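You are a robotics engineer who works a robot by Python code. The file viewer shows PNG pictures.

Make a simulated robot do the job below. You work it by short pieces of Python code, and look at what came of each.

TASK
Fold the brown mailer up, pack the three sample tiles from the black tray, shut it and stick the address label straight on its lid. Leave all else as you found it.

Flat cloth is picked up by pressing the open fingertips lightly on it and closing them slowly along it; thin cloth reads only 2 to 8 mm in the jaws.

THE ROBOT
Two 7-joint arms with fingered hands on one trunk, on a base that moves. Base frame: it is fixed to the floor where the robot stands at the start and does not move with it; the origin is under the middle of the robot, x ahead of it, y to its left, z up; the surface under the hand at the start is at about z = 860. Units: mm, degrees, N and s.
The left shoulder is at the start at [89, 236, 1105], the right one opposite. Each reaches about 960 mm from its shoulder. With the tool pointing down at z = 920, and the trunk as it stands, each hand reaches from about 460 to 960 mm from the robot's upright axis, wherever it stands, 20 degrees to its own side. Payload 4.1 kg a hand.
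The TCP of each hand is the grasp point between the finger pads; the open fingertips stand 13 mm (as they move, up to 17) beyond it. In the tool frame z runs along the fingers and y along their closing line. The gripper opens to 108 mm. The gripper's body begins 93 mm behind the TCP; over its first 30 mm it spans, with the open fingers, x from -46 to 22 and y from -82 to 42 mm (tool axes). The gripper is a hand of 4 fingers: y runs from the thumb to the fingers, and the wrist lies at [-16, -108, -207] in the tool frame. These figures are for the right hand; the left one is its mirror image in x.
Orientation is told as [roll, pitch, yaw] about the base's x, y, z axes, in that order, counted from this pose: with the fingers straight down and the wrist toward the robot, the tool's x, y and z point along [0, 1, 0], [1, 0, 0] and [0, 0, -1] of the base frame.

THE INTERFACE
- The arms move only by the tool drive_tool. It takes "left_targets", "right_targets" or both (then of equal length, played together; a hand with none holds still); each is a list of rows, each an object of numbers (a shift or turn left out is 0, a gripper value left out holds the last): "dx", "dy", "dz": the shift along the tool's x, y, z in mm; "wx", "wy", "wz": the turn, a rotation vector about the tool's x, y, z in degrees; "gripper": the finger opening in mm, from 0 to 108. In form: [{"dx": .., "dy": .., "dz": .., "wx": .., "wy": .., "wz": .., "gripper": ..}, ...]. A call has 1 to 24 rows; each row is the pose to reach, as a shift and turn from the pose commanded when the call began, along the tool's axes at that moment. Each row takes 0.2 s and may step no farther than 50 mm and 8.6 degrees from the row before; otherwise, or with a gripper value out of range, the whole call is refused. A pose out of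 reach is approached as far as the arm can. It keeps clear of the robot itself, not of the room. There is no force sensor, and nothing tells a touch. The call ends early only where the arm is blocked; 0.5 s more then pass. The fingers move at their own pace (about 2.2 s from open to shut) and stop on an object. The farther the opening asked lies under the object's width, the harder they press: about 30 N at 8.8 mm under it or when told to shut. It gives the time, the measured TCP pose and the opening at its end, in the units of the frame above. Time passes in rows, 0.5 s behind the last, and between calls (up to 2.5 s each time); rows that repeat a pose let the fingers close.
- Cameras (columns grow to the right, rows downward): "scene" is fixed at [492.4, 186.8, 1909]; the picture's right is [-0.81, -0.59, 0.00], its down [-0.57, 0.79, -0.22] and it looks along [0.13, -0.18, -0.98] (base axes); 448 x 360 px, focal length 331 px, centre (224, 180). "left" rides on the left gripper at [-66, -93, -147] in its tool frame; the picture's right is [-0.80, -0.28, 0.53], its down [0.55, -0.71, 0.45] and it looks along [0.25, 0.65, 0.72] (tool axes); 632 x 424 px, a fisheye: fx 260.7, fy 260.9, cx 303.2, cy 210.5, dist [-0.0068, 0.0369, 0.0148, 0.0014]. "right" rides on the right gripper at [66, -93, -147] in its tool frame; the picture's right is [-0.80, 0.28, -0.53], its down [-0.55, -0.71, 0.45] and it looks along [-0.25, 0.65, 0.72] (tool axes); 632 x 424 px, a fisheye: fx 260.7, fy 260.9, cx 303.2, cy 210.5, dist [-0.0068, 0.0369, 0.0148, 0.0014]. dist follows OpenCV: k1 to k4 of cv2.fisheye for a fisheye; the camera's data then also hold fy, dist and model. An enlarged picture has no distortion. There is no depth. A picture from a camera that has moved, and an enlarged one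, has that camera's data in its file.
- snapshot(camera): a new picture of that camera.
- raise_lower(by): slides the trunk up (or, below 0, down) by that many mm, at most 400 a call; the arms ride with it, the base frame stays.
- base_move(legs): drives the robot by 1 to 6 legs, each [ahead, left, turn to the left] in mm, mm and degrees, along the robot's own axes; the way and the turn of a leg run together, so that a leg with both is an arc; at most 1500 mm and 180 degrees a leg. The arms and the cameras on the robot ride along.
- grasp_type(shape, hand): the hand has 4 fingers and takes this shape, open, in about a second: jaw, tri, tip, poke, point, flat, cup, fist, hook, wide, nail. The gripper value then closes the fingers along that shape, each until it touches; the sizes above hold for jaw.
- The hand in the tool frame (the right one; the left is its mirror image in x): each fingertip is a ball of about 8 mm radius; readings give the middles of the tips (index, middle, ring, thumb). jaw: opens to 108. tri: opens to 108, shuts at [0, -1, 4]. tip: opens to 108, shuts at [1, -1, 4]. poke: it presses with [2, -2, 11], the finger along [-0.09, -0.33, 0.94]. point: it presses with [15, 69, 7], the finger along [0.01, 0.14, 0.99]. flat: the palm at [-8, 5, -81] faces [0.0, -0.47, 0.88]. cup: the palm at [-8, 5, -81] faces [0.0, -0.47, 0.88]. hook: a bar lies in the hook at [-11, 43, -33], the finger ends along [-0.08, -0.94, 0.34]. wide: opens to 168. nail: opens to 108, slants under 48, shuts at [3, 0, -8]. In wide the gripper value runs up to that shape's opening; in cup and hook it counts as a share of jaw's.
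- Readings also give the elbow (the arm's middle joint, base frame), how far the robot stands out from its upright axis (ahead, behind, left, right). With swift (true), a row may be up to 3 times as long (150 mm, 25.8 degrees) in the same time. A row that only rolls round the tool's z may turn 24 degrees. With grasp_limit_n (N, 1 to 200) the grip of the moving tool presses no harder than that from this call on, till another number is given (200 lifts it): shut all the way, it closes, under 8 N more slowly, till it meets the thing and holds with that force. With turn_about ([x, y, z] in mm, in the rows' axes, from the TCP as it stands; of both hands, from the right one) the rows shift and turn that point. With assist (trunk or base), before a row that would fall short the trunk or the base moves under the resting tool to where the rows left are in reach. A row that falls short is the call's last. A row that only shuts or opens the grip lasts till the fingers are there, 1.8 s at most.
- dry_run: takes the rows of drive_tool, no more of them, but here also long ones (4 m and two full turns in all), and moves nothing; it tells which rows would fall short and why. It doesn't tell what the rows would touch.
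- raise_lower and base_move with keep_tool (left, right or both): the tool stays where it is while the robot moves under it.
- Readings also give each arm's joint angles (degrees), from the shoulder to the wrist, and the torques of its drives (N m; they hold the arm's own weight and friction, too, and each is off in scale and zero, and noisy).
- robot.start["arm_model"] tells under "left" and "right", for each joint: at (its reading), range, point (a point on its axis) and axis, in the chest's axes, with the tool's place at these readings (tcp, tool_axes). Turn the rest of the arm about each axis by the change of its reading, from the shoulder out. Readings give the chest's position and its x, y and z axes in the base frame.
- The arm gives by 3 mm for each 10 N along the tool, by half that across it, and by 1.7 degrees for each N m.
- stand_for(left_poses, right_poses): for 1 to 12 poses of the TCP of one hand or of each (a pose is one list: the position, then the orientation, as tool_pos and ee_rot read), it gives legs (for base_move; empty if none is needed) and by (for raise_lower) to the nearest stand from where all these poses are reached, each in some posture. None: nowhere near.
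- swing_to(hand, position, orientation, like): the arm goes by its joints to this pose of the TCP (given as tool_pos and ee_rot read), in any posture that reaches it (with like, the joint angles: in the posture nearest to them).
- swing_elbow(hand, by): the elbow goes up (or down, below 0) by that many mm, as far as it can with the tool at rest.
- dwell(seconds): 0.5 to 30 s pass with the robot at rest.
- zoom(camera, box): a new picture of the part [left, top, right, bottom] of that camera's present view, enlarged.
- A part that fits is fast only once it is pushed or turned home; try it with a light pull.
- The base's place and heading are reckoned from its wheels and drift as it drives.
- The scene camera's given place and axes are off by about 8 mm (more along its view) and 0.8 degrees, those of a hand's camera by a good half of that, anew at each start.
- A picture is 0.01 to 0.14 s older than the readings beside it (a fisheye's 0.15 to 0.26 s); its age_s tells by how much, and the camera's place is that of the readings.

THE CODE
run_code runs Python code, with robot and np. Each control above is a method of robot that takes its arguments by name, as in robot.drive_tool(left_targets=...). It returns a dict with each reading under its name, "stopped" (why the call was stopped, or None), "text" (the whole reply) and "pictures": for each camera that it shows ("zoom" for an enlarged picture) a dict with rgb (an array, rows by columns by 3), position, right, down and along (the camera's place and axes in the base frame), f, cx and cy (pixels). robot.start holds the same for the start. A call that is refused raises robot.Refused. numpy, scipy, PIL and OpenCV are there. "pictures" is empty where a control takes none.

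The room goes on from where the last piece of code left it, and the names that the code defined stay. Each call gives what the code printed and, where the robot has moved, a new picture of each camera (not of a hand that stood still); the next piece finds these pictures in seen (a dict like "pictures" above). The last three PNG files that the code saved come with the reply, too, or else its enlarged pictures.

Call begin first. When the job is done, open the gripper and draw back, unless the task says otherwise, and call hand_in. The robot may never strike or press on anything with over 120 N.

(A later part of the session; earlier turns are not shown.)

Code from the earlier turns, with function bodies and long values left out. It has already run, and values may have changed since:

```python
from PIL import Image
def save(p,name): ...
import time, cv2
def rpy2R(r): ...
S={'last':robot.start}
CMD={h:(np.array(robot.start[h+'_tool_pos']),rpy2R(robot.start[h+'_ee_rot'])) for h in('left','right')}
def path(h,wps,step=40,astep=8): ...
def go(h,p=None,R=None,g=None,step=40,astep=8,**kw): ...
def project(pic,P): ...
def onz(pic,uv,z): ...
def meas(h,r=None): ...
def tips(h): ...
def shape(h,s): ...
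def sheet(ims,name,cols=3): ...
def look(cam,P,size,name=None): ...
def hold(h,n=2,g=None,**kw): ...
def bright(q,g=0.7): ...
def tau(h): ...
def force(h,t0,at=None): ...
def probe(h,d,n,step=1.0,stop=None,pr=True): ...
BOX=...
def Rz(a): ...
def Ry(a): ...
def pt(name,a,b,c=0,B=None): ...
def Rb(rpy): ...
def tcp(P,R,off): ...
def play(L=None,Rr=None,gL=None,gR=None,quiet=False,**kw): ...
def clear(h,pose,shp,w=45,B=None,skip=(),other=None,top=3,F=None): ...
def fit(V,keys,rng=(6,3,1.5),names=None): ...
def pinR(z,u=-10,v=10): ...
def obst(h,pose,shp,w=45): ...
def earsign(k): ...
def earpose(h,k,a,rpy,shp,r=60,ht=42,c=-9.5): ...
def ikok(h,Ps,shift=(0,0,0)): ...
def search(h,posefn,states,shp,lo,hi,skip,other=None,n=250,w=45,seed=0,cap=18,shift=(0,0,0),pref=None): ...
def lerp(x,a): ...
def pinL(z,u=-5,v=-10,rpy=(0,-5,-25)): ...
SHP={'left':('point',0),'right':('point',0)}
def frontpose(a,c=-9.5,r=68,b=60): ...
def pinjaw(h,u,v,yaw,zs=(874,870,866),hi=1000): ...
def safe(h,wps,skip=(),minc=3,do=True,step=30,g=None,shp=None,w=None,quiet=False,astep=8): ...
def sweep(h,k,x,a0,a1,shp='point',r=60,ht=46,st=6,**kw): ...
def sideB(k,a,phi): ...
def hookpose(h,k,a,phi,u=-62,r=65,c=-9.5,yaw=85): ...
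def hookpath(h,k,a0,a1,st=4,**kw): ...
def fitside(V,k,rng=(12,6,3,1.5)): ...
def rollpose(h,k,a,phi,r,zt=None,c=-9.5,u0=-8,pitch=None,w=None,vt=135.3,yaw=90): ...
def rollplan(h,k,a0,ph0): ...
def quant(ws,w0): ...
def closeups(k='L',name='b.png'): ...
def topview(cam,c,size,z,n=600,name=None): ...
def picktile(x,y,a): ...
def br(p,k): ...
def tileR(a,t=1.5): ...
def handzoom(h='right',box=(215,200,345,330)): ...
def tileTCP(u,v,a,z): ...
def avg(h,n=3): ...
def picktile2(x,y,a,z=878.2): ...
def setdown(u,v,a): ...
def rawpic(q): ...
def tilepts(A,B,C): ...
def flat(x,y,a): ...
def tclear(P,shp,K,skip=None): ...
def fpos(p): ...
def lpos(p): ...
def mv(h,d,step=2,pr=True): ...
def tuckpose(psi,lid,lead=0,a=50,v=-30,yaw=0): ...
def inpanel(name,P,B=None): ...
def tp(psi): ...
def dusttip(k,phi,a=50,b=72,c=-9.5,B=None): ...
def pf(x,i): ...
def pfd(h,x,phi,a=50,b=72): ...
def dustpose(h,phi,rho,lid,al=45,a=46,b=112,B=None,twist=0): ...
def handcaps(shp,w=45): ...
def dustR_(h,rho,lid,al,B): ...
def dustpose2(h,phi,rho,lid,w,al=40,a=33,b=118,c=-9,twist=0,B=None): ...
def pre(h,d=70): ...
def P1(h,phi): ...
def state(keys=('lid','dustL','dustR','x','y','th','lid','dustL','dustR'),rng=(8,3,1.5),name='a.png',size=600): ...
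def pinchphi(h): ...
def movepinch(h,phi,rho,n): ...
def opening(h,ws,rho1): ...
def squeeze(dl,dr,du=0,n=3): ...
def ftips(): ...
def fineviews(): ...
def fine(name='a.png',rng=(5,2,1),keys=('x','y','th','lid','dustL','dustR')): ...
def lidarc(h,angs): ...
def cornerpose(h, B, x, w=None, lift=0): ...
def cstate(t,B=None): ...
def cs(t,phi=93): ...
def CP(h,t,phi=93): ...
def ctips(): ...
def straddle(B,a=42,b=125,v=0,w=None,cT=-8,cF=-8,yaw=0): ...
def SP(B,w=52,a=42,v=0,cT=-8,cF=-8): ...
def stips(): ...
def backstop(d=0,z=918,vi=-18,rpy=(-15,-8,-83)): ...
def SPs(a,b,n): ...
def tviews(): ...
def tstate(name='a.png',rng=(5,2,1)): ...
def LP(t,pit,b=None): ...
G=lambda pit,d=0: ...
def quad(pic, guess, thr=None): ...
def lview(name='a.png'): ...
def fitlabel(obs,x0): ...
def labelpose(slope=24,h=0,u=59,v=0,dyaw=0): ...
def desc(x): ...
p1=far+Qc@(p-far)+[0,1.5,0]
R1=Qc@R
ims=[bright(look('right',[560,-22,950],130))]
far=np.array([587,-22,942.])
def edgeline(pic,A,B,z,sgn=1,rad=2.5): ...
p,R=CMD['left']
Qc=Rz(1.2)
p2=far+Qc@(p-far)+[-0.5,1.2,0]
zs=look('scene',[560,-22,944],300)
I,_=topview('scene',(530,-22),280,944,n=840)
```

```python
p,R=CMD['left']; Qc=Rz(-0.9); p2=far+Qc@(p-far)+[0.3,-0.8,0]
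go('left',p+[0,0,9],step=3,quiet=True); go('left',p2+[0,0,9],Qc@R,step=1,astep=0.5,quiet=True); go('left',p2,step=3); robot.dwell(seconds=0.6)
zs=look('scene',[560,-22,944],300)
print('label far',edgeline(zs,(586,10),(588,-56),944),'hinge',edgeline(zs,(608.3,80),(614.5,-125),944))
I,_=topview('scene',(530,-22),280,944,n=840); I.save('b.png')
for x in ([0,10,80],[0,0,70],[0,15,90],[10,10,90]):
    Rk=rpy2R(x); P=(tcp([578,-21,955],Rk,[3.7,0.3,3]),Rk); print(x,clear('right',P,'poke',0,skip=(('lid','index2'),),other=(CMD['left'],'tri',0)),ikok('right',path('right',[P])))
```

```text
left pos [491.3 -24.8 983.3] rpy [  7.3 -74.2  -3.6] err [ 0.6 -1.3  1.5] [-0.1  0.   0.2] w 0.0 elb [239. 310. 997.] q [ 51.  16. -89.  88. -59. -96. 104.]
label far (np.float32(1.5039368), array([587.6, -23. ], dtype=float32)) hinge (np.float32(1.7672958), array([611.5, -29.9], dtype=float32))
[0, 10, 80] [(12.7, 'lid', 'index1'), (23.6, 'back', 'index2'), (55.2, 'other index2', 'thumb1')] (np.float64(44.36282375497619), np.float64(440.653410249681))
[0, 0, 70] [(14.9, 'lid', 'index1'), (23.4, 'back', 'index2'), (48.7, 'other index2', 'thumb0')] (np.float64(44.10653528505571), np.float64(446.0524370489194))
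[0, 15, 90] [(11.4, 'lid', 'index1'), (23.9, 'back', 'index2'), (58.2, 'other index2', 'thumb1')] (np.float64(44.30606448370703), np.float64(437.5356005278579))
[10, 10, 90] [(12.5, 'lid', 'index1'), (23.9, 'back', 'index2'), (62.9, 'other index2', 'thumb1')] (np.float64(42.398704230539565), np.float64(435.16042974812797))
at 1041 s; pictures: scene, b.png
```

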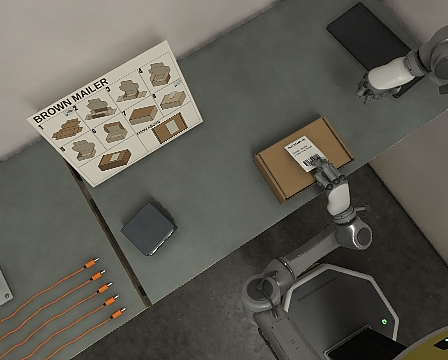

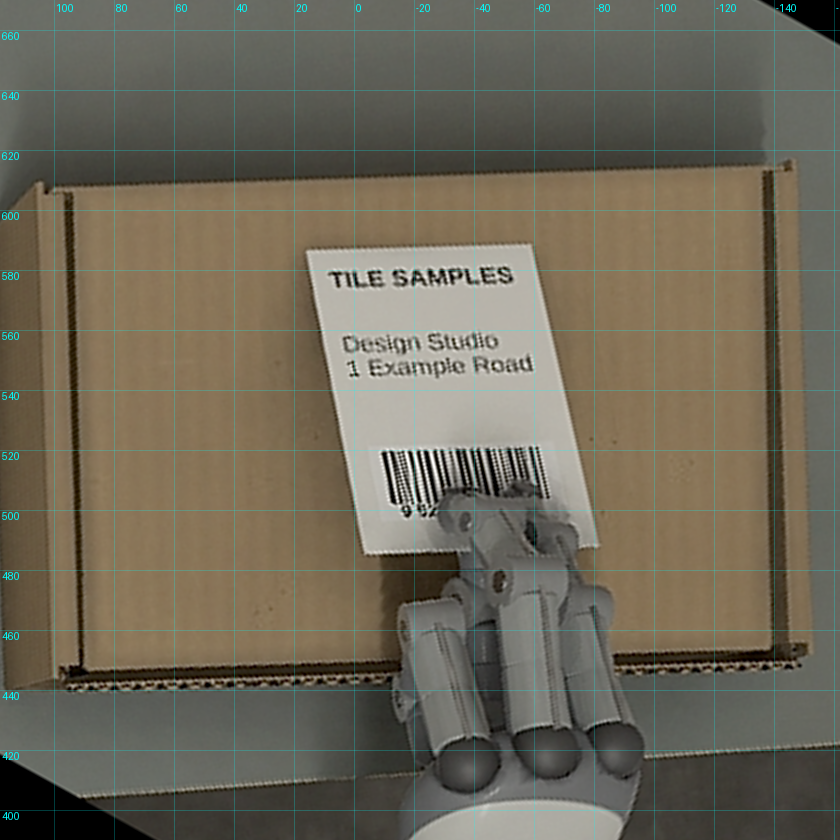

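```python
Rk=rpy2R([0,8,78]); offk=np.array([3.7,0.3,3])
def kp(p): return (tcp(p,Rk,offk),Rk)
safe('right',[kp([585,-120,1000]),kp([579,-21.5,985]),kp([579,-21.5,966])],step=20)
robot.dwell(seconds=0.5); print(tips('right')[0])
sheet([bright(look('right',[579,-21.5,955],100)),topview('scene',(570,-22),120,955,n=632)[0]],'a.png')
```

```text
path right clear ((14.3, 'lid', 'index2'), 23) of 24 block 373 ik margin 43 elbow 447
right pos [582.6 -24.1 968.7] rpy [ 0.   7.8 77.7] err [-0.1 -2.  -0.3] [ 0.2 -0.  -0.3] w 0.0 elb [ 318. -313. 1276.] q [ 89.  40. -88.  79. 112. -51. -28.]
[579.  -23.5 965.7]
at 1045 s; pictures: scene, right, a.png
```

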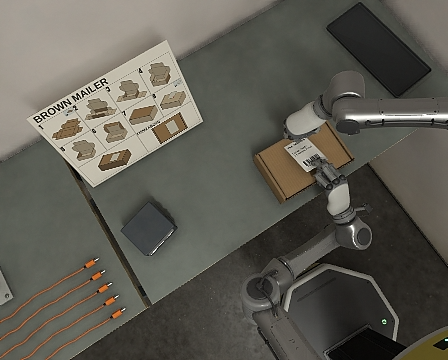

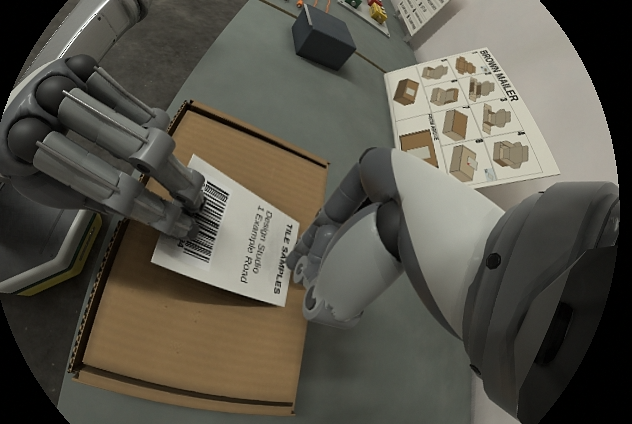

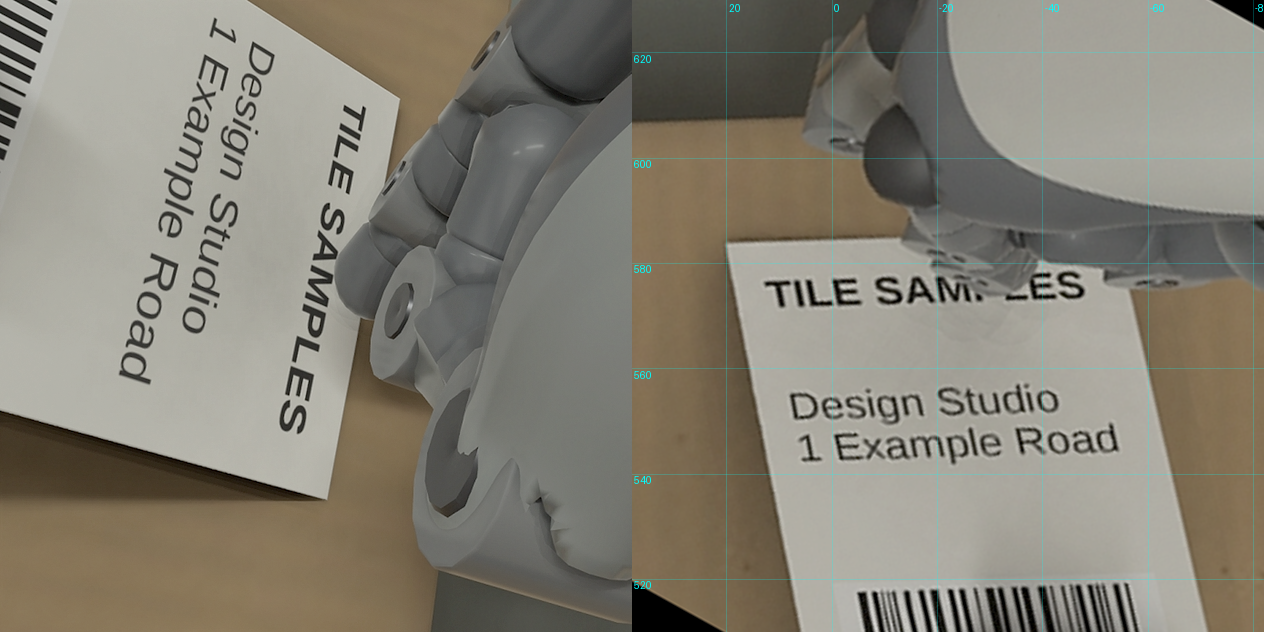

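```python
go('right',CMD['right'][0]+[0,1.5,-7],step=3,quiet=True)
probe('right',[0,0,-1],7,1.0,stop=2.0)
sheet([bright(look('right',[560,-21.5,955],150))],'a.png')
```

```text
0 cmd [582.6 -20.7 961. ] meas [583.1 -21.9 961.6] lag 1.2 F [0.4 0.3 0.1] tipz [ 958.6 1012.5 1022.5 1005.7] df [0. 0. 0. 0.]
1 cmd [582.6 -20.7 960. ] meas [582.2 -21.5 960.3] lag 0.9 F [ 0.4  0.7 -0.8] tipz [ 957.3 1011.2 1021.2 1004.4] df [0. 0. 0. 0.]
2 cmd [582.6 -20.7 959. ] meas [581.4 -22.1 958.6] lag 0.2 F [-0.4  0.4 -0.4] tipz [ 955.6 1009.5 1019.5 1002.7] df [0. 0. 0. 0.]
3 cmd [582.6 -20.7 958. ] meas [581.4 -22.  958.3] lag 0.9 F [-0.2  0.4 -0.4] tipz [ 955.3 1009.2 1019.2 1002.4] df [0. 0. 0. 0.]
4 cmd [582.6 -20.7 957. ] meas [582.7 -22.1 958.3] lag 1.9 F [ 0.5  1.6 -0.7] tipz [ 955.3 1009.2 1019.2 1002.4] df [0. 0. 0. 0.]
5 cmd [582.6 -20.7 956. ] meas [583.6 -21.7 957.7] lag 2.3 F [0.1 0.9 1.1] tipz [ 954.3 1008.6 1018.6 1001.8] df [1.8 0.  0.  0. ]
6 cmd [582.6 -20.7 955. ] meas [583.9 -21.  957.2] lag 2.8 F [1.6 0.2 2.9] tipz [ 953.9 1008.1 1018.2 1001.2] df [0.8 0.  0.  0. ]
at 1051 s; pictures: scene, right, a.png
```

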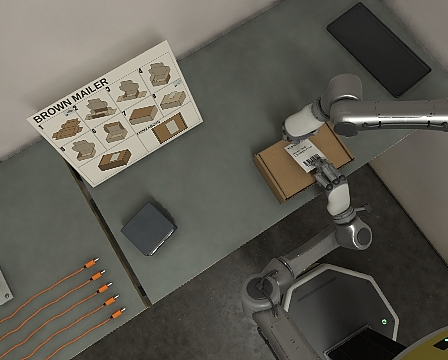

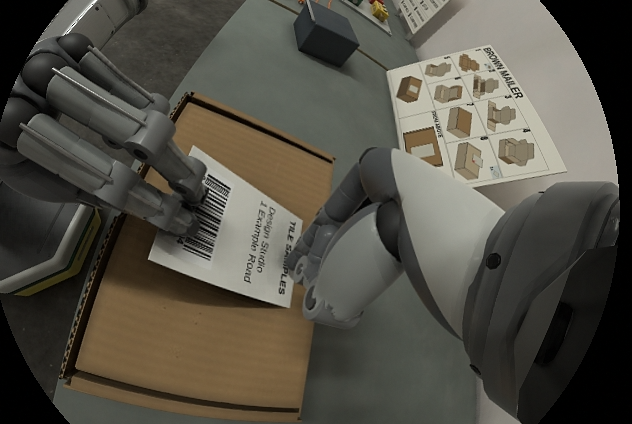

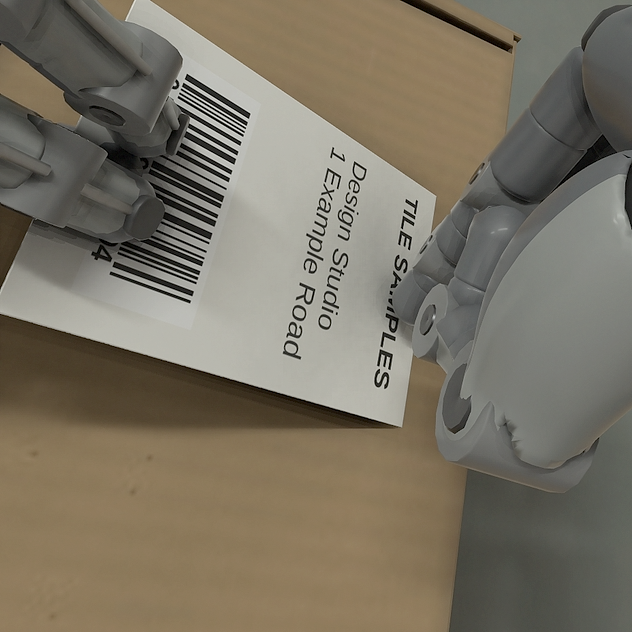

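```python
go('right',CMD['right'][0]+[0,0,-0.8],quiet=True)
hold('left',3,10,quiet=True); SHP['left']=('tri',10); ims=[bright(look('right',[540,-21.5,955],170))]
du=Rz(2)@np.array([-1.,0,0])
pL,RL=CMD['left']; pR,RR=CMD['right']; n=8
play([(pL+du*3*(i+1),RL) for i in range(n)],[(pR+[0,0,-0.25*(i+1)],RR) for i in range(n)])
robot.dwell(seconds=0.5); ims.append(bright(look('right',[540,-21.5,955],170))); sheet(ims,'a.png')
I,_=topview('scene',(530,-22),280,944,n=840); I.save('b.png')
```

```text
left pos [466.4 -25.4 982.1] rpy [  7.1 -74.2  -3.5] err [-0.3 -1.   0.3] [-0.1  0.1  0.1] w 9.5 elb [238. 308. 989.] q [ 50.  16. -90.  91. -60. -99. 102.]
right pos [583.1 -20.4 954.2] rpy [ 0.   7.8 77.8] err [0.4 0.2 2. ] [ 0.2 -0.  -0.2] w 0.0 elb [ 317. -309. 1268.] q [ 88.  39. -88.  78. 111. -50. -29.]
at 1057 s; pictures: scene, right, left, a.png, b.png
```

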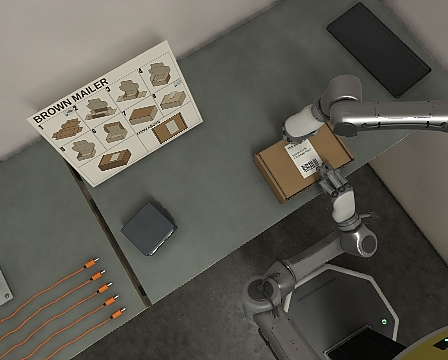

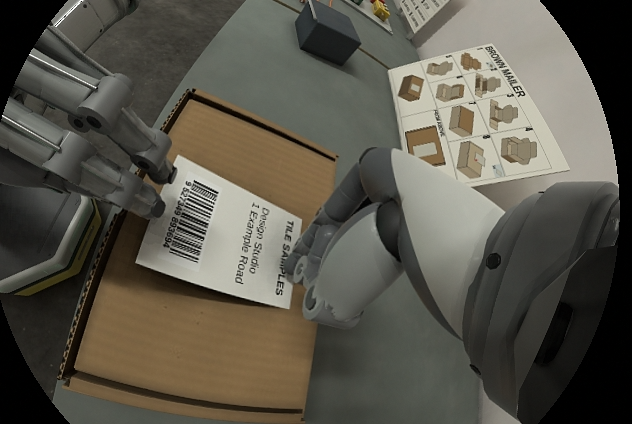

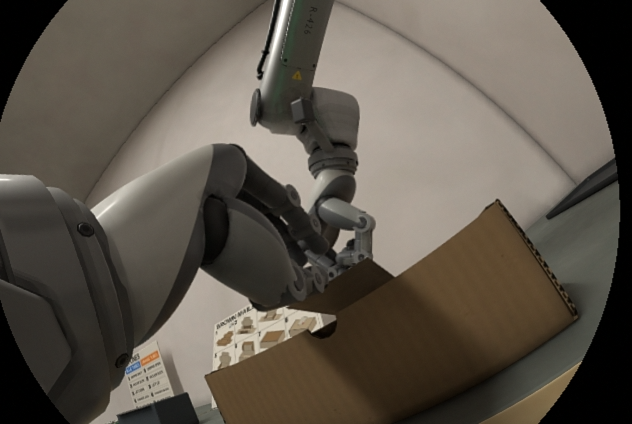

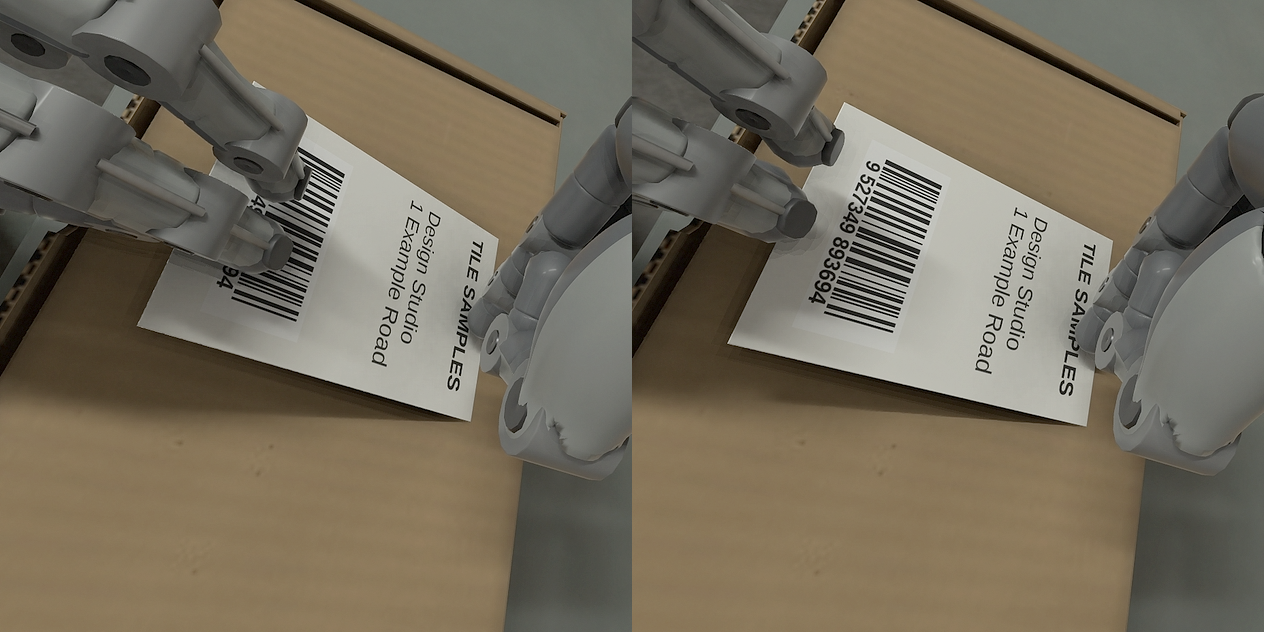

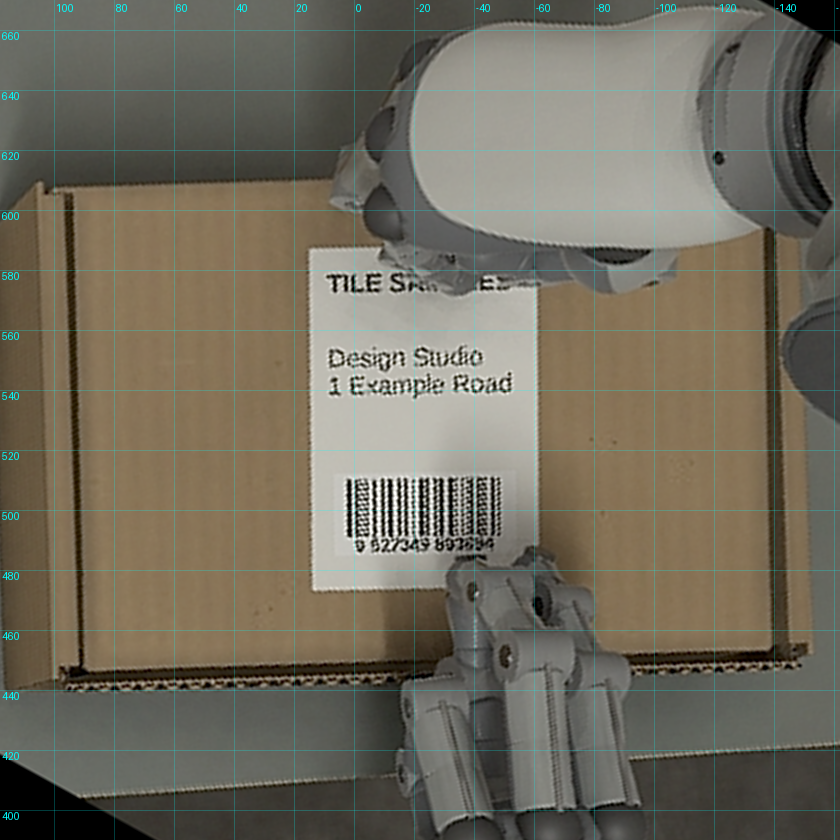

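```python
go('left',CMD['left'][0]+[-25,0,15],step=10,quiet=True)
go('right',CMD['right'][0]+[0,0,12],step=3,quiet=True); go('right',CMD['right'][0]+[20,-90,30],step=20,quiet=True); robot.dwell(seconds=0.5)
def measure():
    zs=look('scene',[531,-22,942],330)
    q=quad(zs,project(zs,[[473.5,14,944],[474.5,-62,944],[588,-61,944],[587,15,944]])); P=np.array([onz(zs,u,z) for u,z in zip(q,(941,941,943.5,943.5))])
    ya=np.degrees(np.arctan2(*(P[2]+P[3]-P[0]-P[1])[1::-1])); yb=np.degrees(np.arctan2(*(P[0]+P[3]-P[1]-P[2])[1::-1]))-90
    print('label centre',P.mean(0),'yaw %.2f %.2f'%(ya,yb),'sides',np.linalg.norm(np.diff(np.r_[P,P[:1]],axis=0),axis=1))
    print('hinge',edgeline(zs,(608.3,80),(614.5,-125),944),'front',edgeline(zs,(447.8,80),(453,-130),944,rad=1.5),'left',edgeline(zs,(460,89.8),(595,93.5),944,rad=1.5),'right',edgeline(zs,(460,-139),(600,-136),944,rad=1.5))
    I,_=topview('scene',(530,-22),280,944,n=840); I.save('b.png')
measure(); sheet([bright(look('right',[530,-21.5,945],230))],'a.png')
```

```text
label centre [531.1 -23.8 942.2] yaw 0.90 1.09 sides [ 75.8 113.9  75.9 113.9]
hinge (np.float32(1.7673798), array([611.1, -22.5], dtype=float32)) front (np.float32(1.7852554), array([449.9, -21.2], dtype=float32)) left (np.float32(1.4249802), array([529.6,  92. ], dtype=float32)) right (np.float32(1.0606804), array([ 540.8, -137.2], dtype=float32))
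at 1061 s; pictures: scene, right, left, b.png, a.png
```

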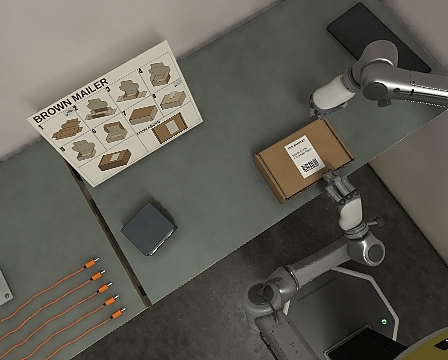

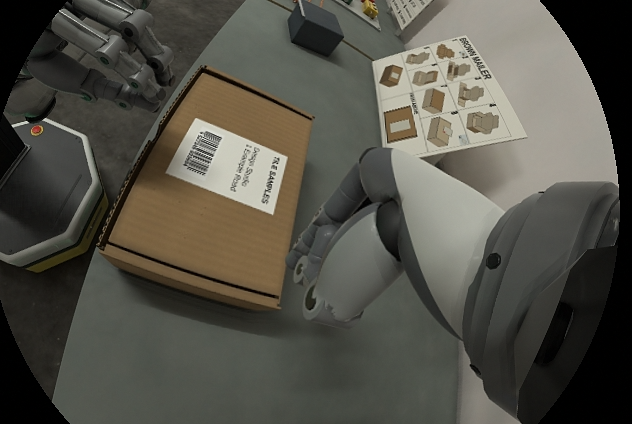

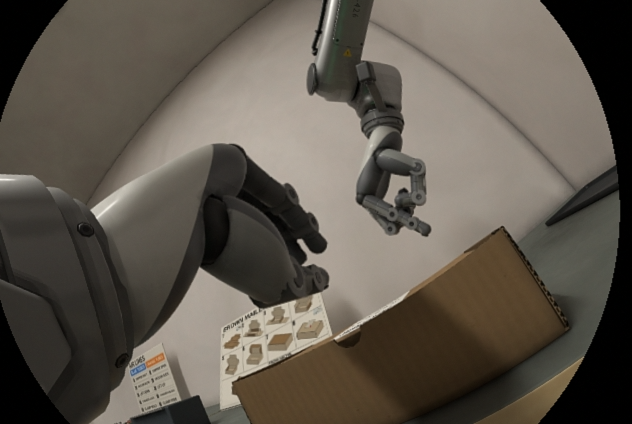

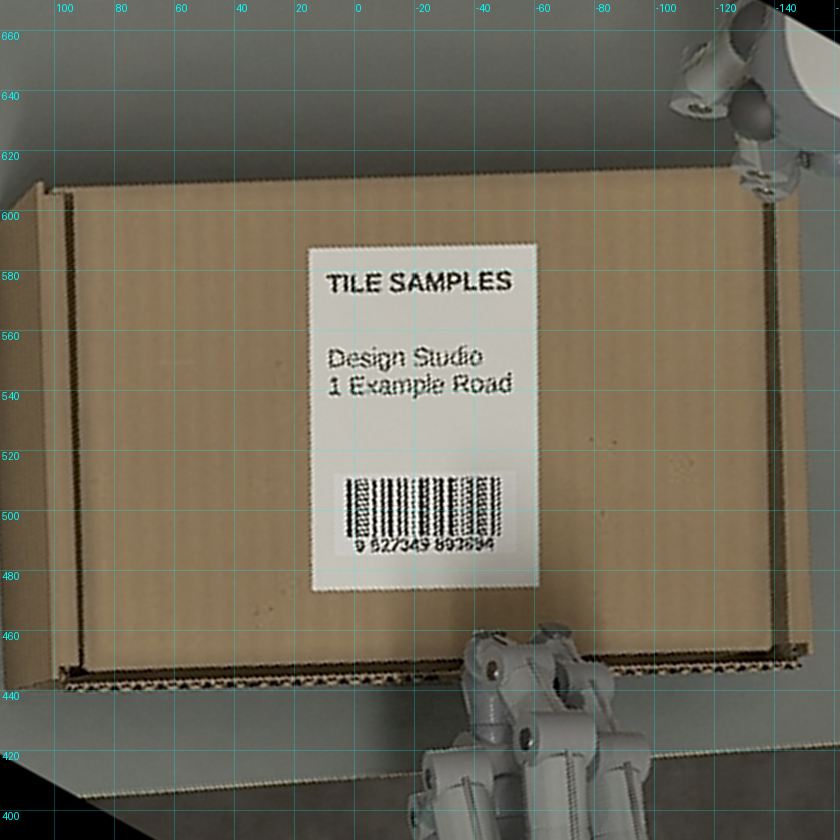

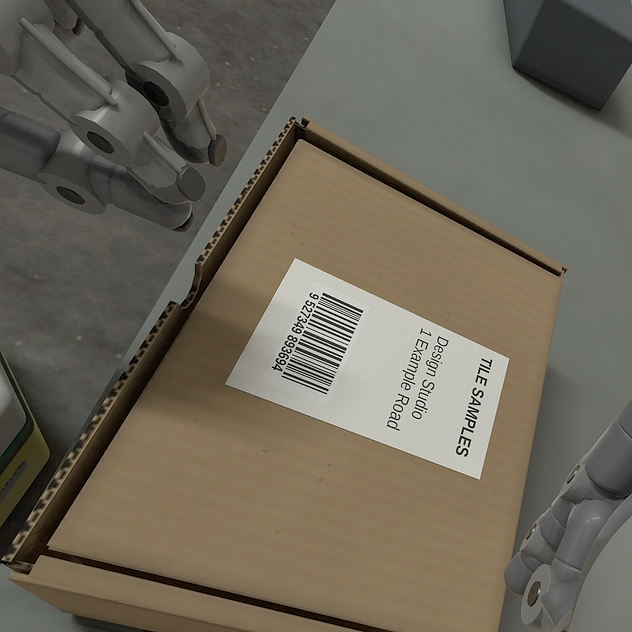

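```python
safe('left',[([430,60,1030],None),([450,260,1050],rpy2R([0,-65,5]))],step=30)
safe('right',[kp([531,-24,980]),kp([531,-24,955])],step=20)
probe('right',[0,0,-1],12,1.3,stop=11)
S['last']=robot.dwell(seconds=1.5); zpress=CMD['right'][0][2]-kp([0,0,0])[0][2]; print(zpress)
go('right',CMD['right'][0]+[0,0,18],step=5)
```

```text
path left clear ((37.6, 'lid', 'thumb2'), 1) of 31 block 162 ik margin 16 elbow 573
left pos [ 448.9  259.9 1050.1] rpy [ -0.5 -65.3   5.4] err [-1.1 -0.1  0.1] [-0.2 -0.3 -0.1] w 8.4 elb [ 124.  575. 1081.] q [ 38.  61. -76. 127. -54. -85. 106.]
path right clear ((2.5, 'lid', 'index2'), 14) of 15 block 373 ik margin 48 elbow 351
Traceback (most recent call last):
  File "code204", line 2, in <module>
    safe('right',[kp([531,-24,980]),kp([531,-24,955])],step=20)
    ~~~~^^^^^^^^^^^^^^^^^^^^^^^^^^^^^^^^^^^^^^^^^^^^^^^^^^^^^^^
  File "code67", line 8, in safe
    if c[0][0]<minc or o<10: raise RuntimeError('not clear')
                             ^^^^^^^^^^^^^^^^^^^^^^^^^^^^^^^
RuntimeError: not clear
at 1064 s; pictures: scene, left
```

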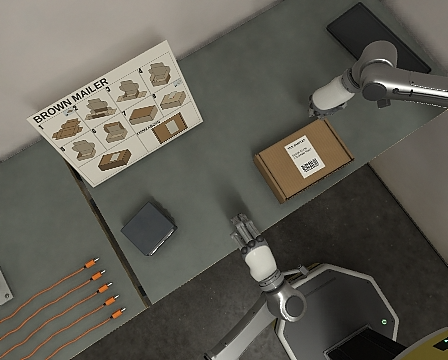

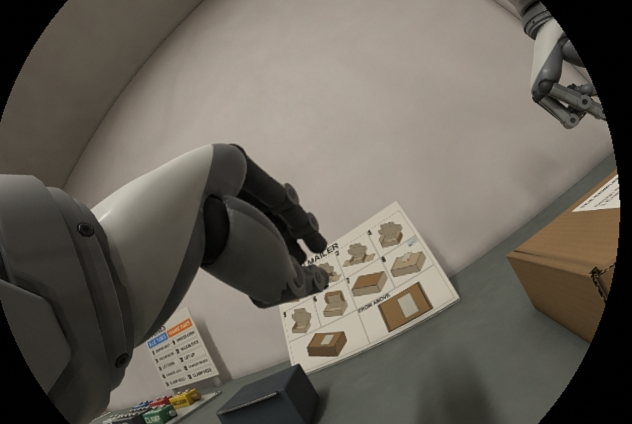

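```python
BOX['lid']=90.8; Rk=rpy2R([0,-8,78])
safe('right',[kp([531,-24,980]),kp([531,-24,955])],step=20,skip=(('lid','index2'),))
probe('right',[0,0,-1],12,1.3,stop=11)
S['last']=robot.dwell(seconds=1.5); zpress=CMD['right'][0][2]-kp([0,0,0])[0][2]; print(zpress)
go('right',CMD['right'][0]+[0,0,18],step=5)
```

```text
path right clear ((18.9, 'lid', 'index1'), 13) of 14 block 388 ik margin 47 elbow 392
right pos [533.5 -25.9 959.8] rpy [-0.4 -7.7 78. ] err [-1.  -0.4  1.9] [-0.4 -0.3 -0.1] w 0.0 elb [ 284. -393. 1255.] q [ 82.  52. -85.  97. 112. -34. -29.]
0 cmd [534.5 -25.5 956.6] meas [533.7 -25.1 958.3] lag -0.2 F [ 0.1 -0.1 -0.6] tipz [ 955.  1008.2 1017.1 1001.6] df [0. 0. 0. 0.]
1 cmd [534.5 -25.5 955.3] meas [533.8 -26.8 956.1] lag -1.1 F [-0.3 -0.4  0.5] tipz [ 952.8 1006.  1014.9  999.4] df [0. 0. 0. 0.]
2 cmd [534.5 -25.5 954. ] meas [533.6 -25.5 955.1] lag -0.8 F [ 0.1 -0.8  0.7] tipz [ 951.8 1005.  1013.9  998.4] df [0. 0. 0. 0.]
3 cmd [534.5 -25.5 952.7] meas [535.9 -26.7 953.8] lag -0.8 F [ 0.1 -1.   0.5] tipz [ 950.5 1003.7 1012.6  997.1] df [0. 0. 0. 0.]
4 cmd [534.5 -25.5 951.4] meas [533.5 -24.7 953.2] lag -0.1 F [-0.  -0.7  0.2] tipz [ 949.9 1003.  1012.   996.5] df [0. 0. 0. 0.]
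5 cmd [534.5 -25.5 950.1] meas [533.7 -26.3 951.7] lag -0.3 F [0.2 0.3 0. ] tipz [ 948.4 1001.6 1010.5  995. ] df [0. 0. 0. 0.]
6 cmd [534.5 -25.5 948.8] meas [533.5 -26.6 949.5] lag -1.2 F [ 0.2 -0.3  0.9] tipz [ 945.4  999.4 1008.3  992.8] df [0.7 0.  0.  0. ]
7 cmd [534.5 -25.5 947.5] meas [534.4 -26.  949.4] lag -0.0 F [-0.  -1.1  2.4] tipz [ 946.   999.2 1008.2  992.7] df [1.1 0.  0.  0. ]
8 cmd [534.5 -25.5 946.2] meas [534.2 -26.1 949.8] lag 1.7 F [ 0.2 -1.2  6.7] tipz [ 946.6  999.7 1008.6  993.1] df [0.2 0.  0.  0. ]
9 cmd [534.5 -25.5 944.9] meas [534.2 -26.4 949.6] lag 2.8 F [ 0.3 -0.6  8.4] tipz [ 947.5  999.5 1008.4  992.9] df [1.2 0.  0.  0. ]
10 cmd [534.5 -25.5 943.6] meas [534.5 -26.3 949.1] lag 3.6 F [-2.9 -0.8 11.9] tipz [ 945.9  998.9 1007.8  992.3] df [0.4 0.  0.  0. ]
940.7000000000005
right pos [533.3 -27.4 962. ] rpy [-0.4 -7.8 77.8] err [-1.1 -1.9  0.4] [-0.3 -0.3 -0.3] w 0.0 elb [ 283. -393. 1255.] q [ 82.  52. -85.  97. 113. -34. -30.]
at 1075 s; pictures: scene, right
```

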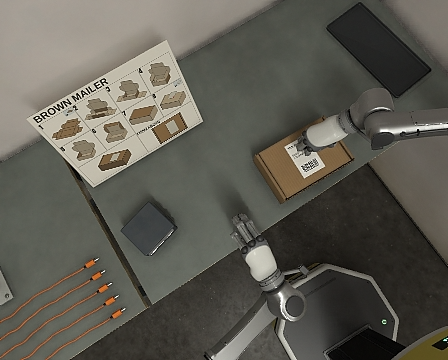

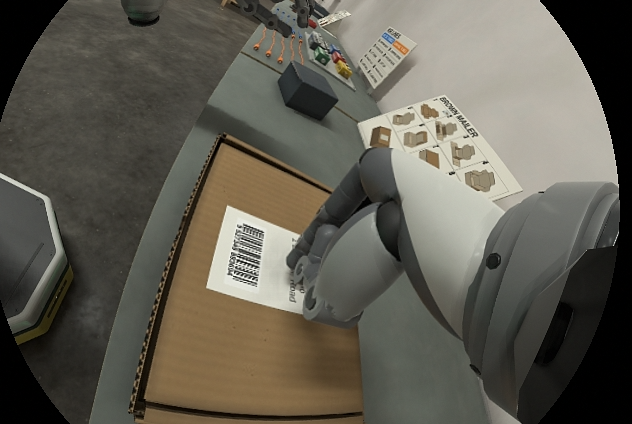

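```python
Q=Rz(1.2)
for du_,dv_ in ((45,0),(45,26),(0,26),(-45,26),(-45,0),(-45,-26),(0,-26),(45,-26)):
    c=np.array([531.5,-22.8,0])+Q@np.array([du_,dv_,0]); z=zpress+0.028*du_
    go('right',kp(c+[0,0,z+18])[0],step=20,quiet=True); go('right',kp(c+[0,0,z+9])[0],step=5,quiet=True); t0=tau('right')
    go('right',kp(c+[0,0,z])[0],step=2.5,quiet=True); hold('right',3,quiet=True); print(du_,dv_,tips('right')[0],force('right',t0))
    go('right',kp(c+[0,0,z+18])[0],step=6,quiet=True)
go('right',CMD['right'][0]+[20,-100,40],step=20,quiet=True); robot.dwell(seconds=0.5)
measure(); sheet([bright(look('right',[530,-21.5,945],260))],'a.png')
```

```text
45 0 [575.9 -23.1 948.9] [-0.6  0.7 10.2]
45 26 [576.3   1.2 947.4] [-1.5 -0.3  8.5]
0 26 [531.3   0.5 945.9] [-1.5 -2.2 12.3]
-45 26 [487.9  -0.1 944.7] [1.2 0.8 8.9]
-45 0 [486.6 -25.8 946. ] [-3.   0.6 13. ]
-45 -26 [486.3 -52.5 944.2] [-2.3 -1.  14.3]
0 -26 [533.8 -51.7 946.7] [-0.2  1.1  9.6]
45 -26 [577.5 -49.5 946.5] [-1.6 -0.2 11.5]
label centre [531.2 -23.8 942.2] yaw 0.93 1.00 sides [ 76.  113.9  75.9 113.9]
hinge (np.float32(1.7323456), array([611.7, -38.3], dtype=float32)) front (np.float32(1.7952423), array([450.1, -24.7], dtype=float32)) left (np.float32(1.4241409), array([531.3,  92. ], dtype=float32)) right (np.float32(1.0715942), array([ 542.2, -137.2], dtype=float32))
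at 1117 s; pictures: scene, right, b.png, a.png
```

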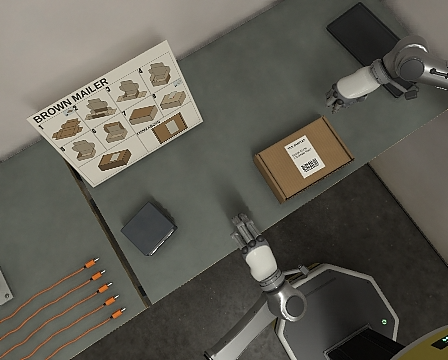

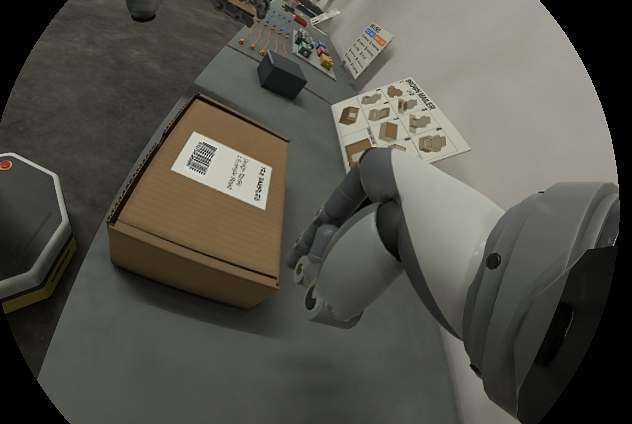

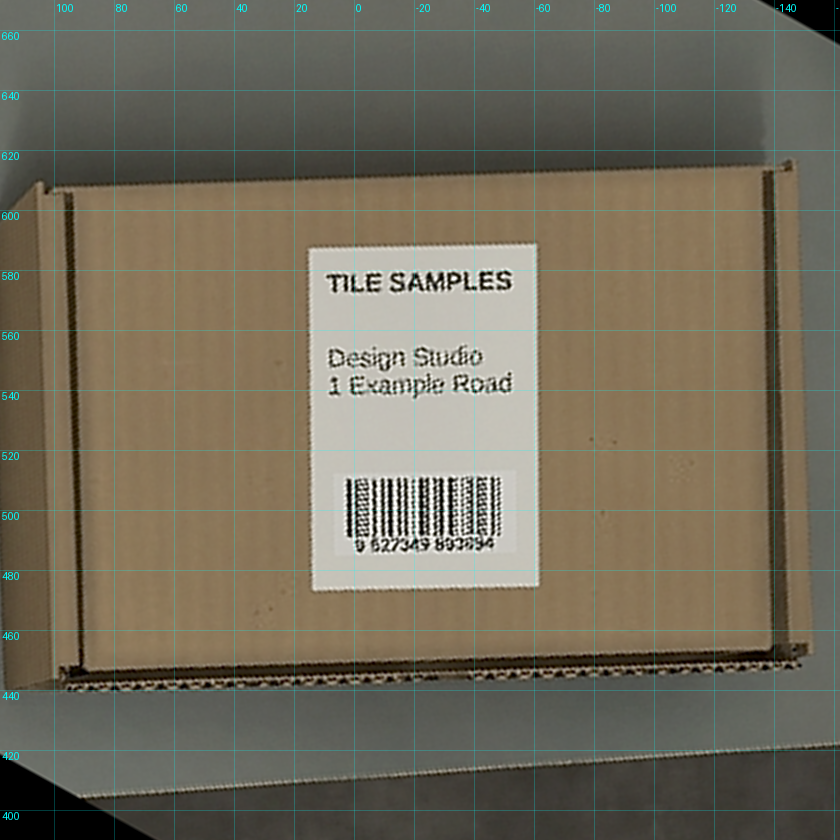

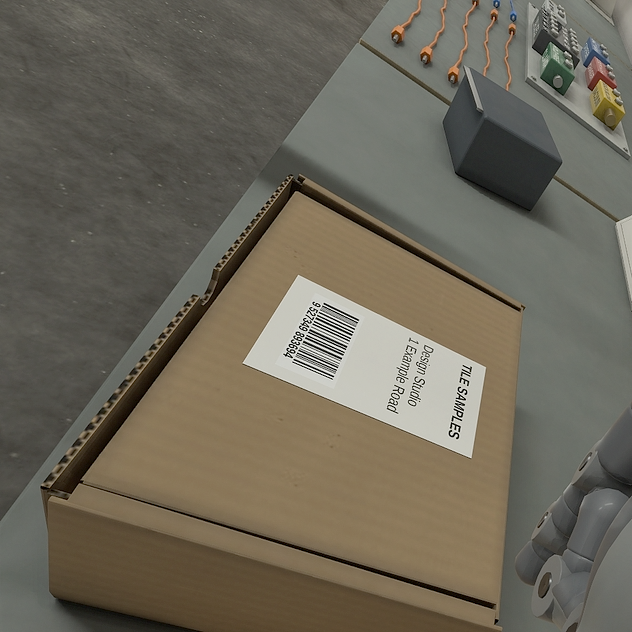

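```python
safe('right',[([560,-200,1050],rpy2R([0,0,50])),([490,-280,1060],rpy2R([0,-10,20]))],step=30)
for h in ('left','right'):
    shape(h,'jaw'); hold(h,2,108,quiet=True,grasp_limit_n=200); SHP[h]=('jaw',108)
S['last']=robot.dwell(seconds=15)
measure()
s0=robot.start['pictures']['scene']['rgb']; s1=robot.snapshot(camera='scene')['pictures']['scene']['rgb']
Image.fromarray(np.hstack([s0,s1])).resize((1792,720),Image.BICUBIC).save('a.png')
zr=look('right',[530,-22,910],330); save(bright(zr),'c.png')
V=[look('scene',pt('base',0,0,60),380),zr]; fit(V,['x','y','th','lid','front','back','sideL','sideR'],rng=(2,1))
print(S['last']['left_width'],S['last']['right_width'])
```

```text
path right clear ((60.6, 'sideR', 'index2'), 1) of 20 block 525 ik margin 19 elbow 540
right pos [ 490.2 -283.2 1062.4] rpy [ -0.  -10.1  19.8] err [ 0.2 -3.2  2.4] [ 0.  -0.1 -0.2] w 0.0 elb [  89. -542. 1326.] q [ 84.  91. -95. 126.  50. -33.  60.]
left jaw [[-8.9, 62.2, 4.0], [8.0, 59.6, 5.0], [28.9, 56.6, 0.2], [7.3, -60.7, 2.7]] 103.7
right jaw [[8.3, 56.2, 4.5], [-9.8, 52.9, 4.3], [-28.2, 51.4, 0.9], [-6.5, -58.2, 3.6]] 101.4
label centre [531.2 -23.8 942.2] yaw 0.89 1.00 sides [ 75.8 113.9  75.9 113.9]
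hinge (np.float32(1.7368698), array([611.2, -23. ], dtype=float32)) front (np.float32(1.788971), array([450.1, -24.7], dtype=float32)) left (np.float32(1.4309921), array([516.8,  91.6], dtype=float32)) right (np.float32(1.083046), array([ 540.8, -137.2], dtype=float32))
{'x': 530.1, 'y': -23.2, 'th': 1.8, 'lid': 91.5, 'front': 89.1, 'back': 90.9, 'sideL': 90.0, 'sideR': 89.5}
103.9 104.3
at 1139 s; pictures: scene, right, left, b.png, a.png, c.png
```

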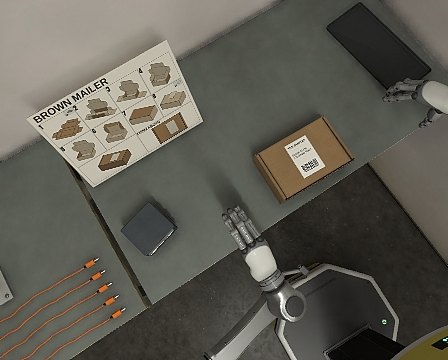

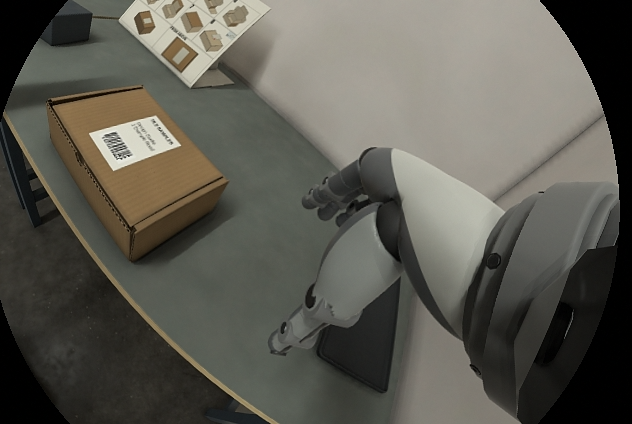

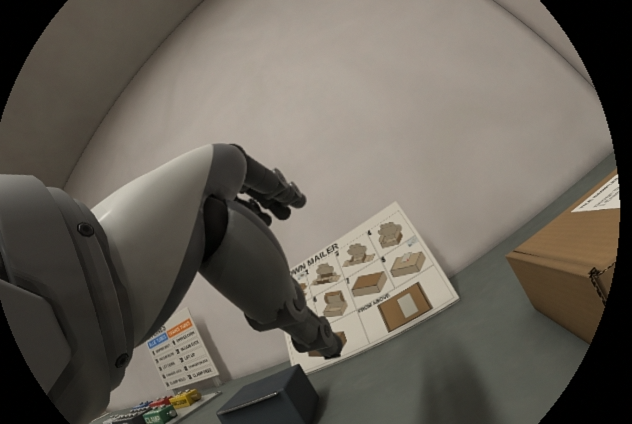

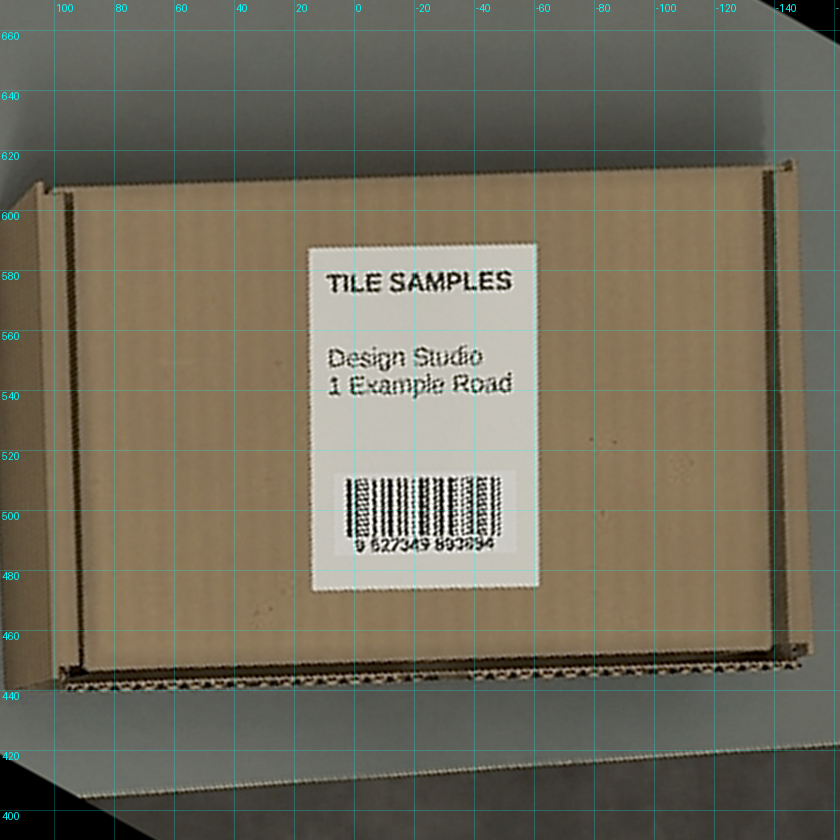

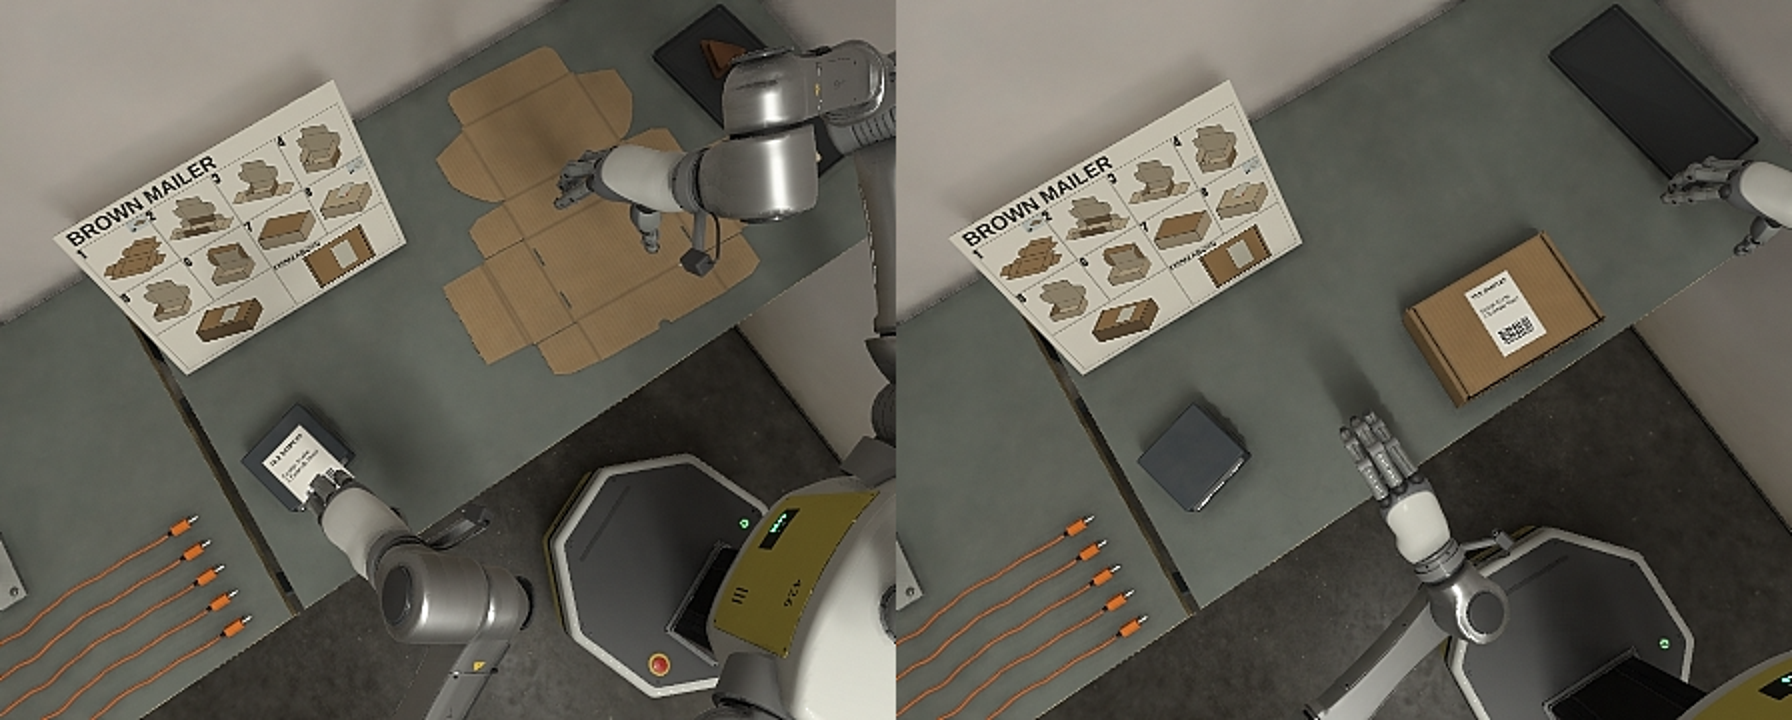

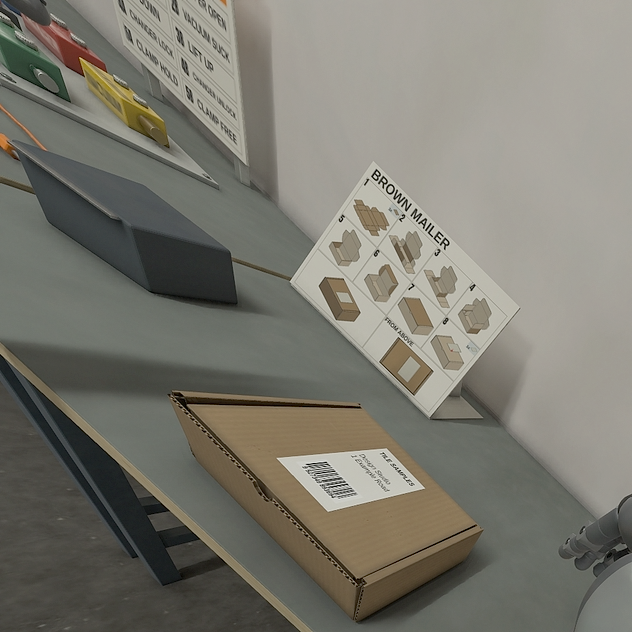

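Request:
hand_in()

```text
Handed in.
```

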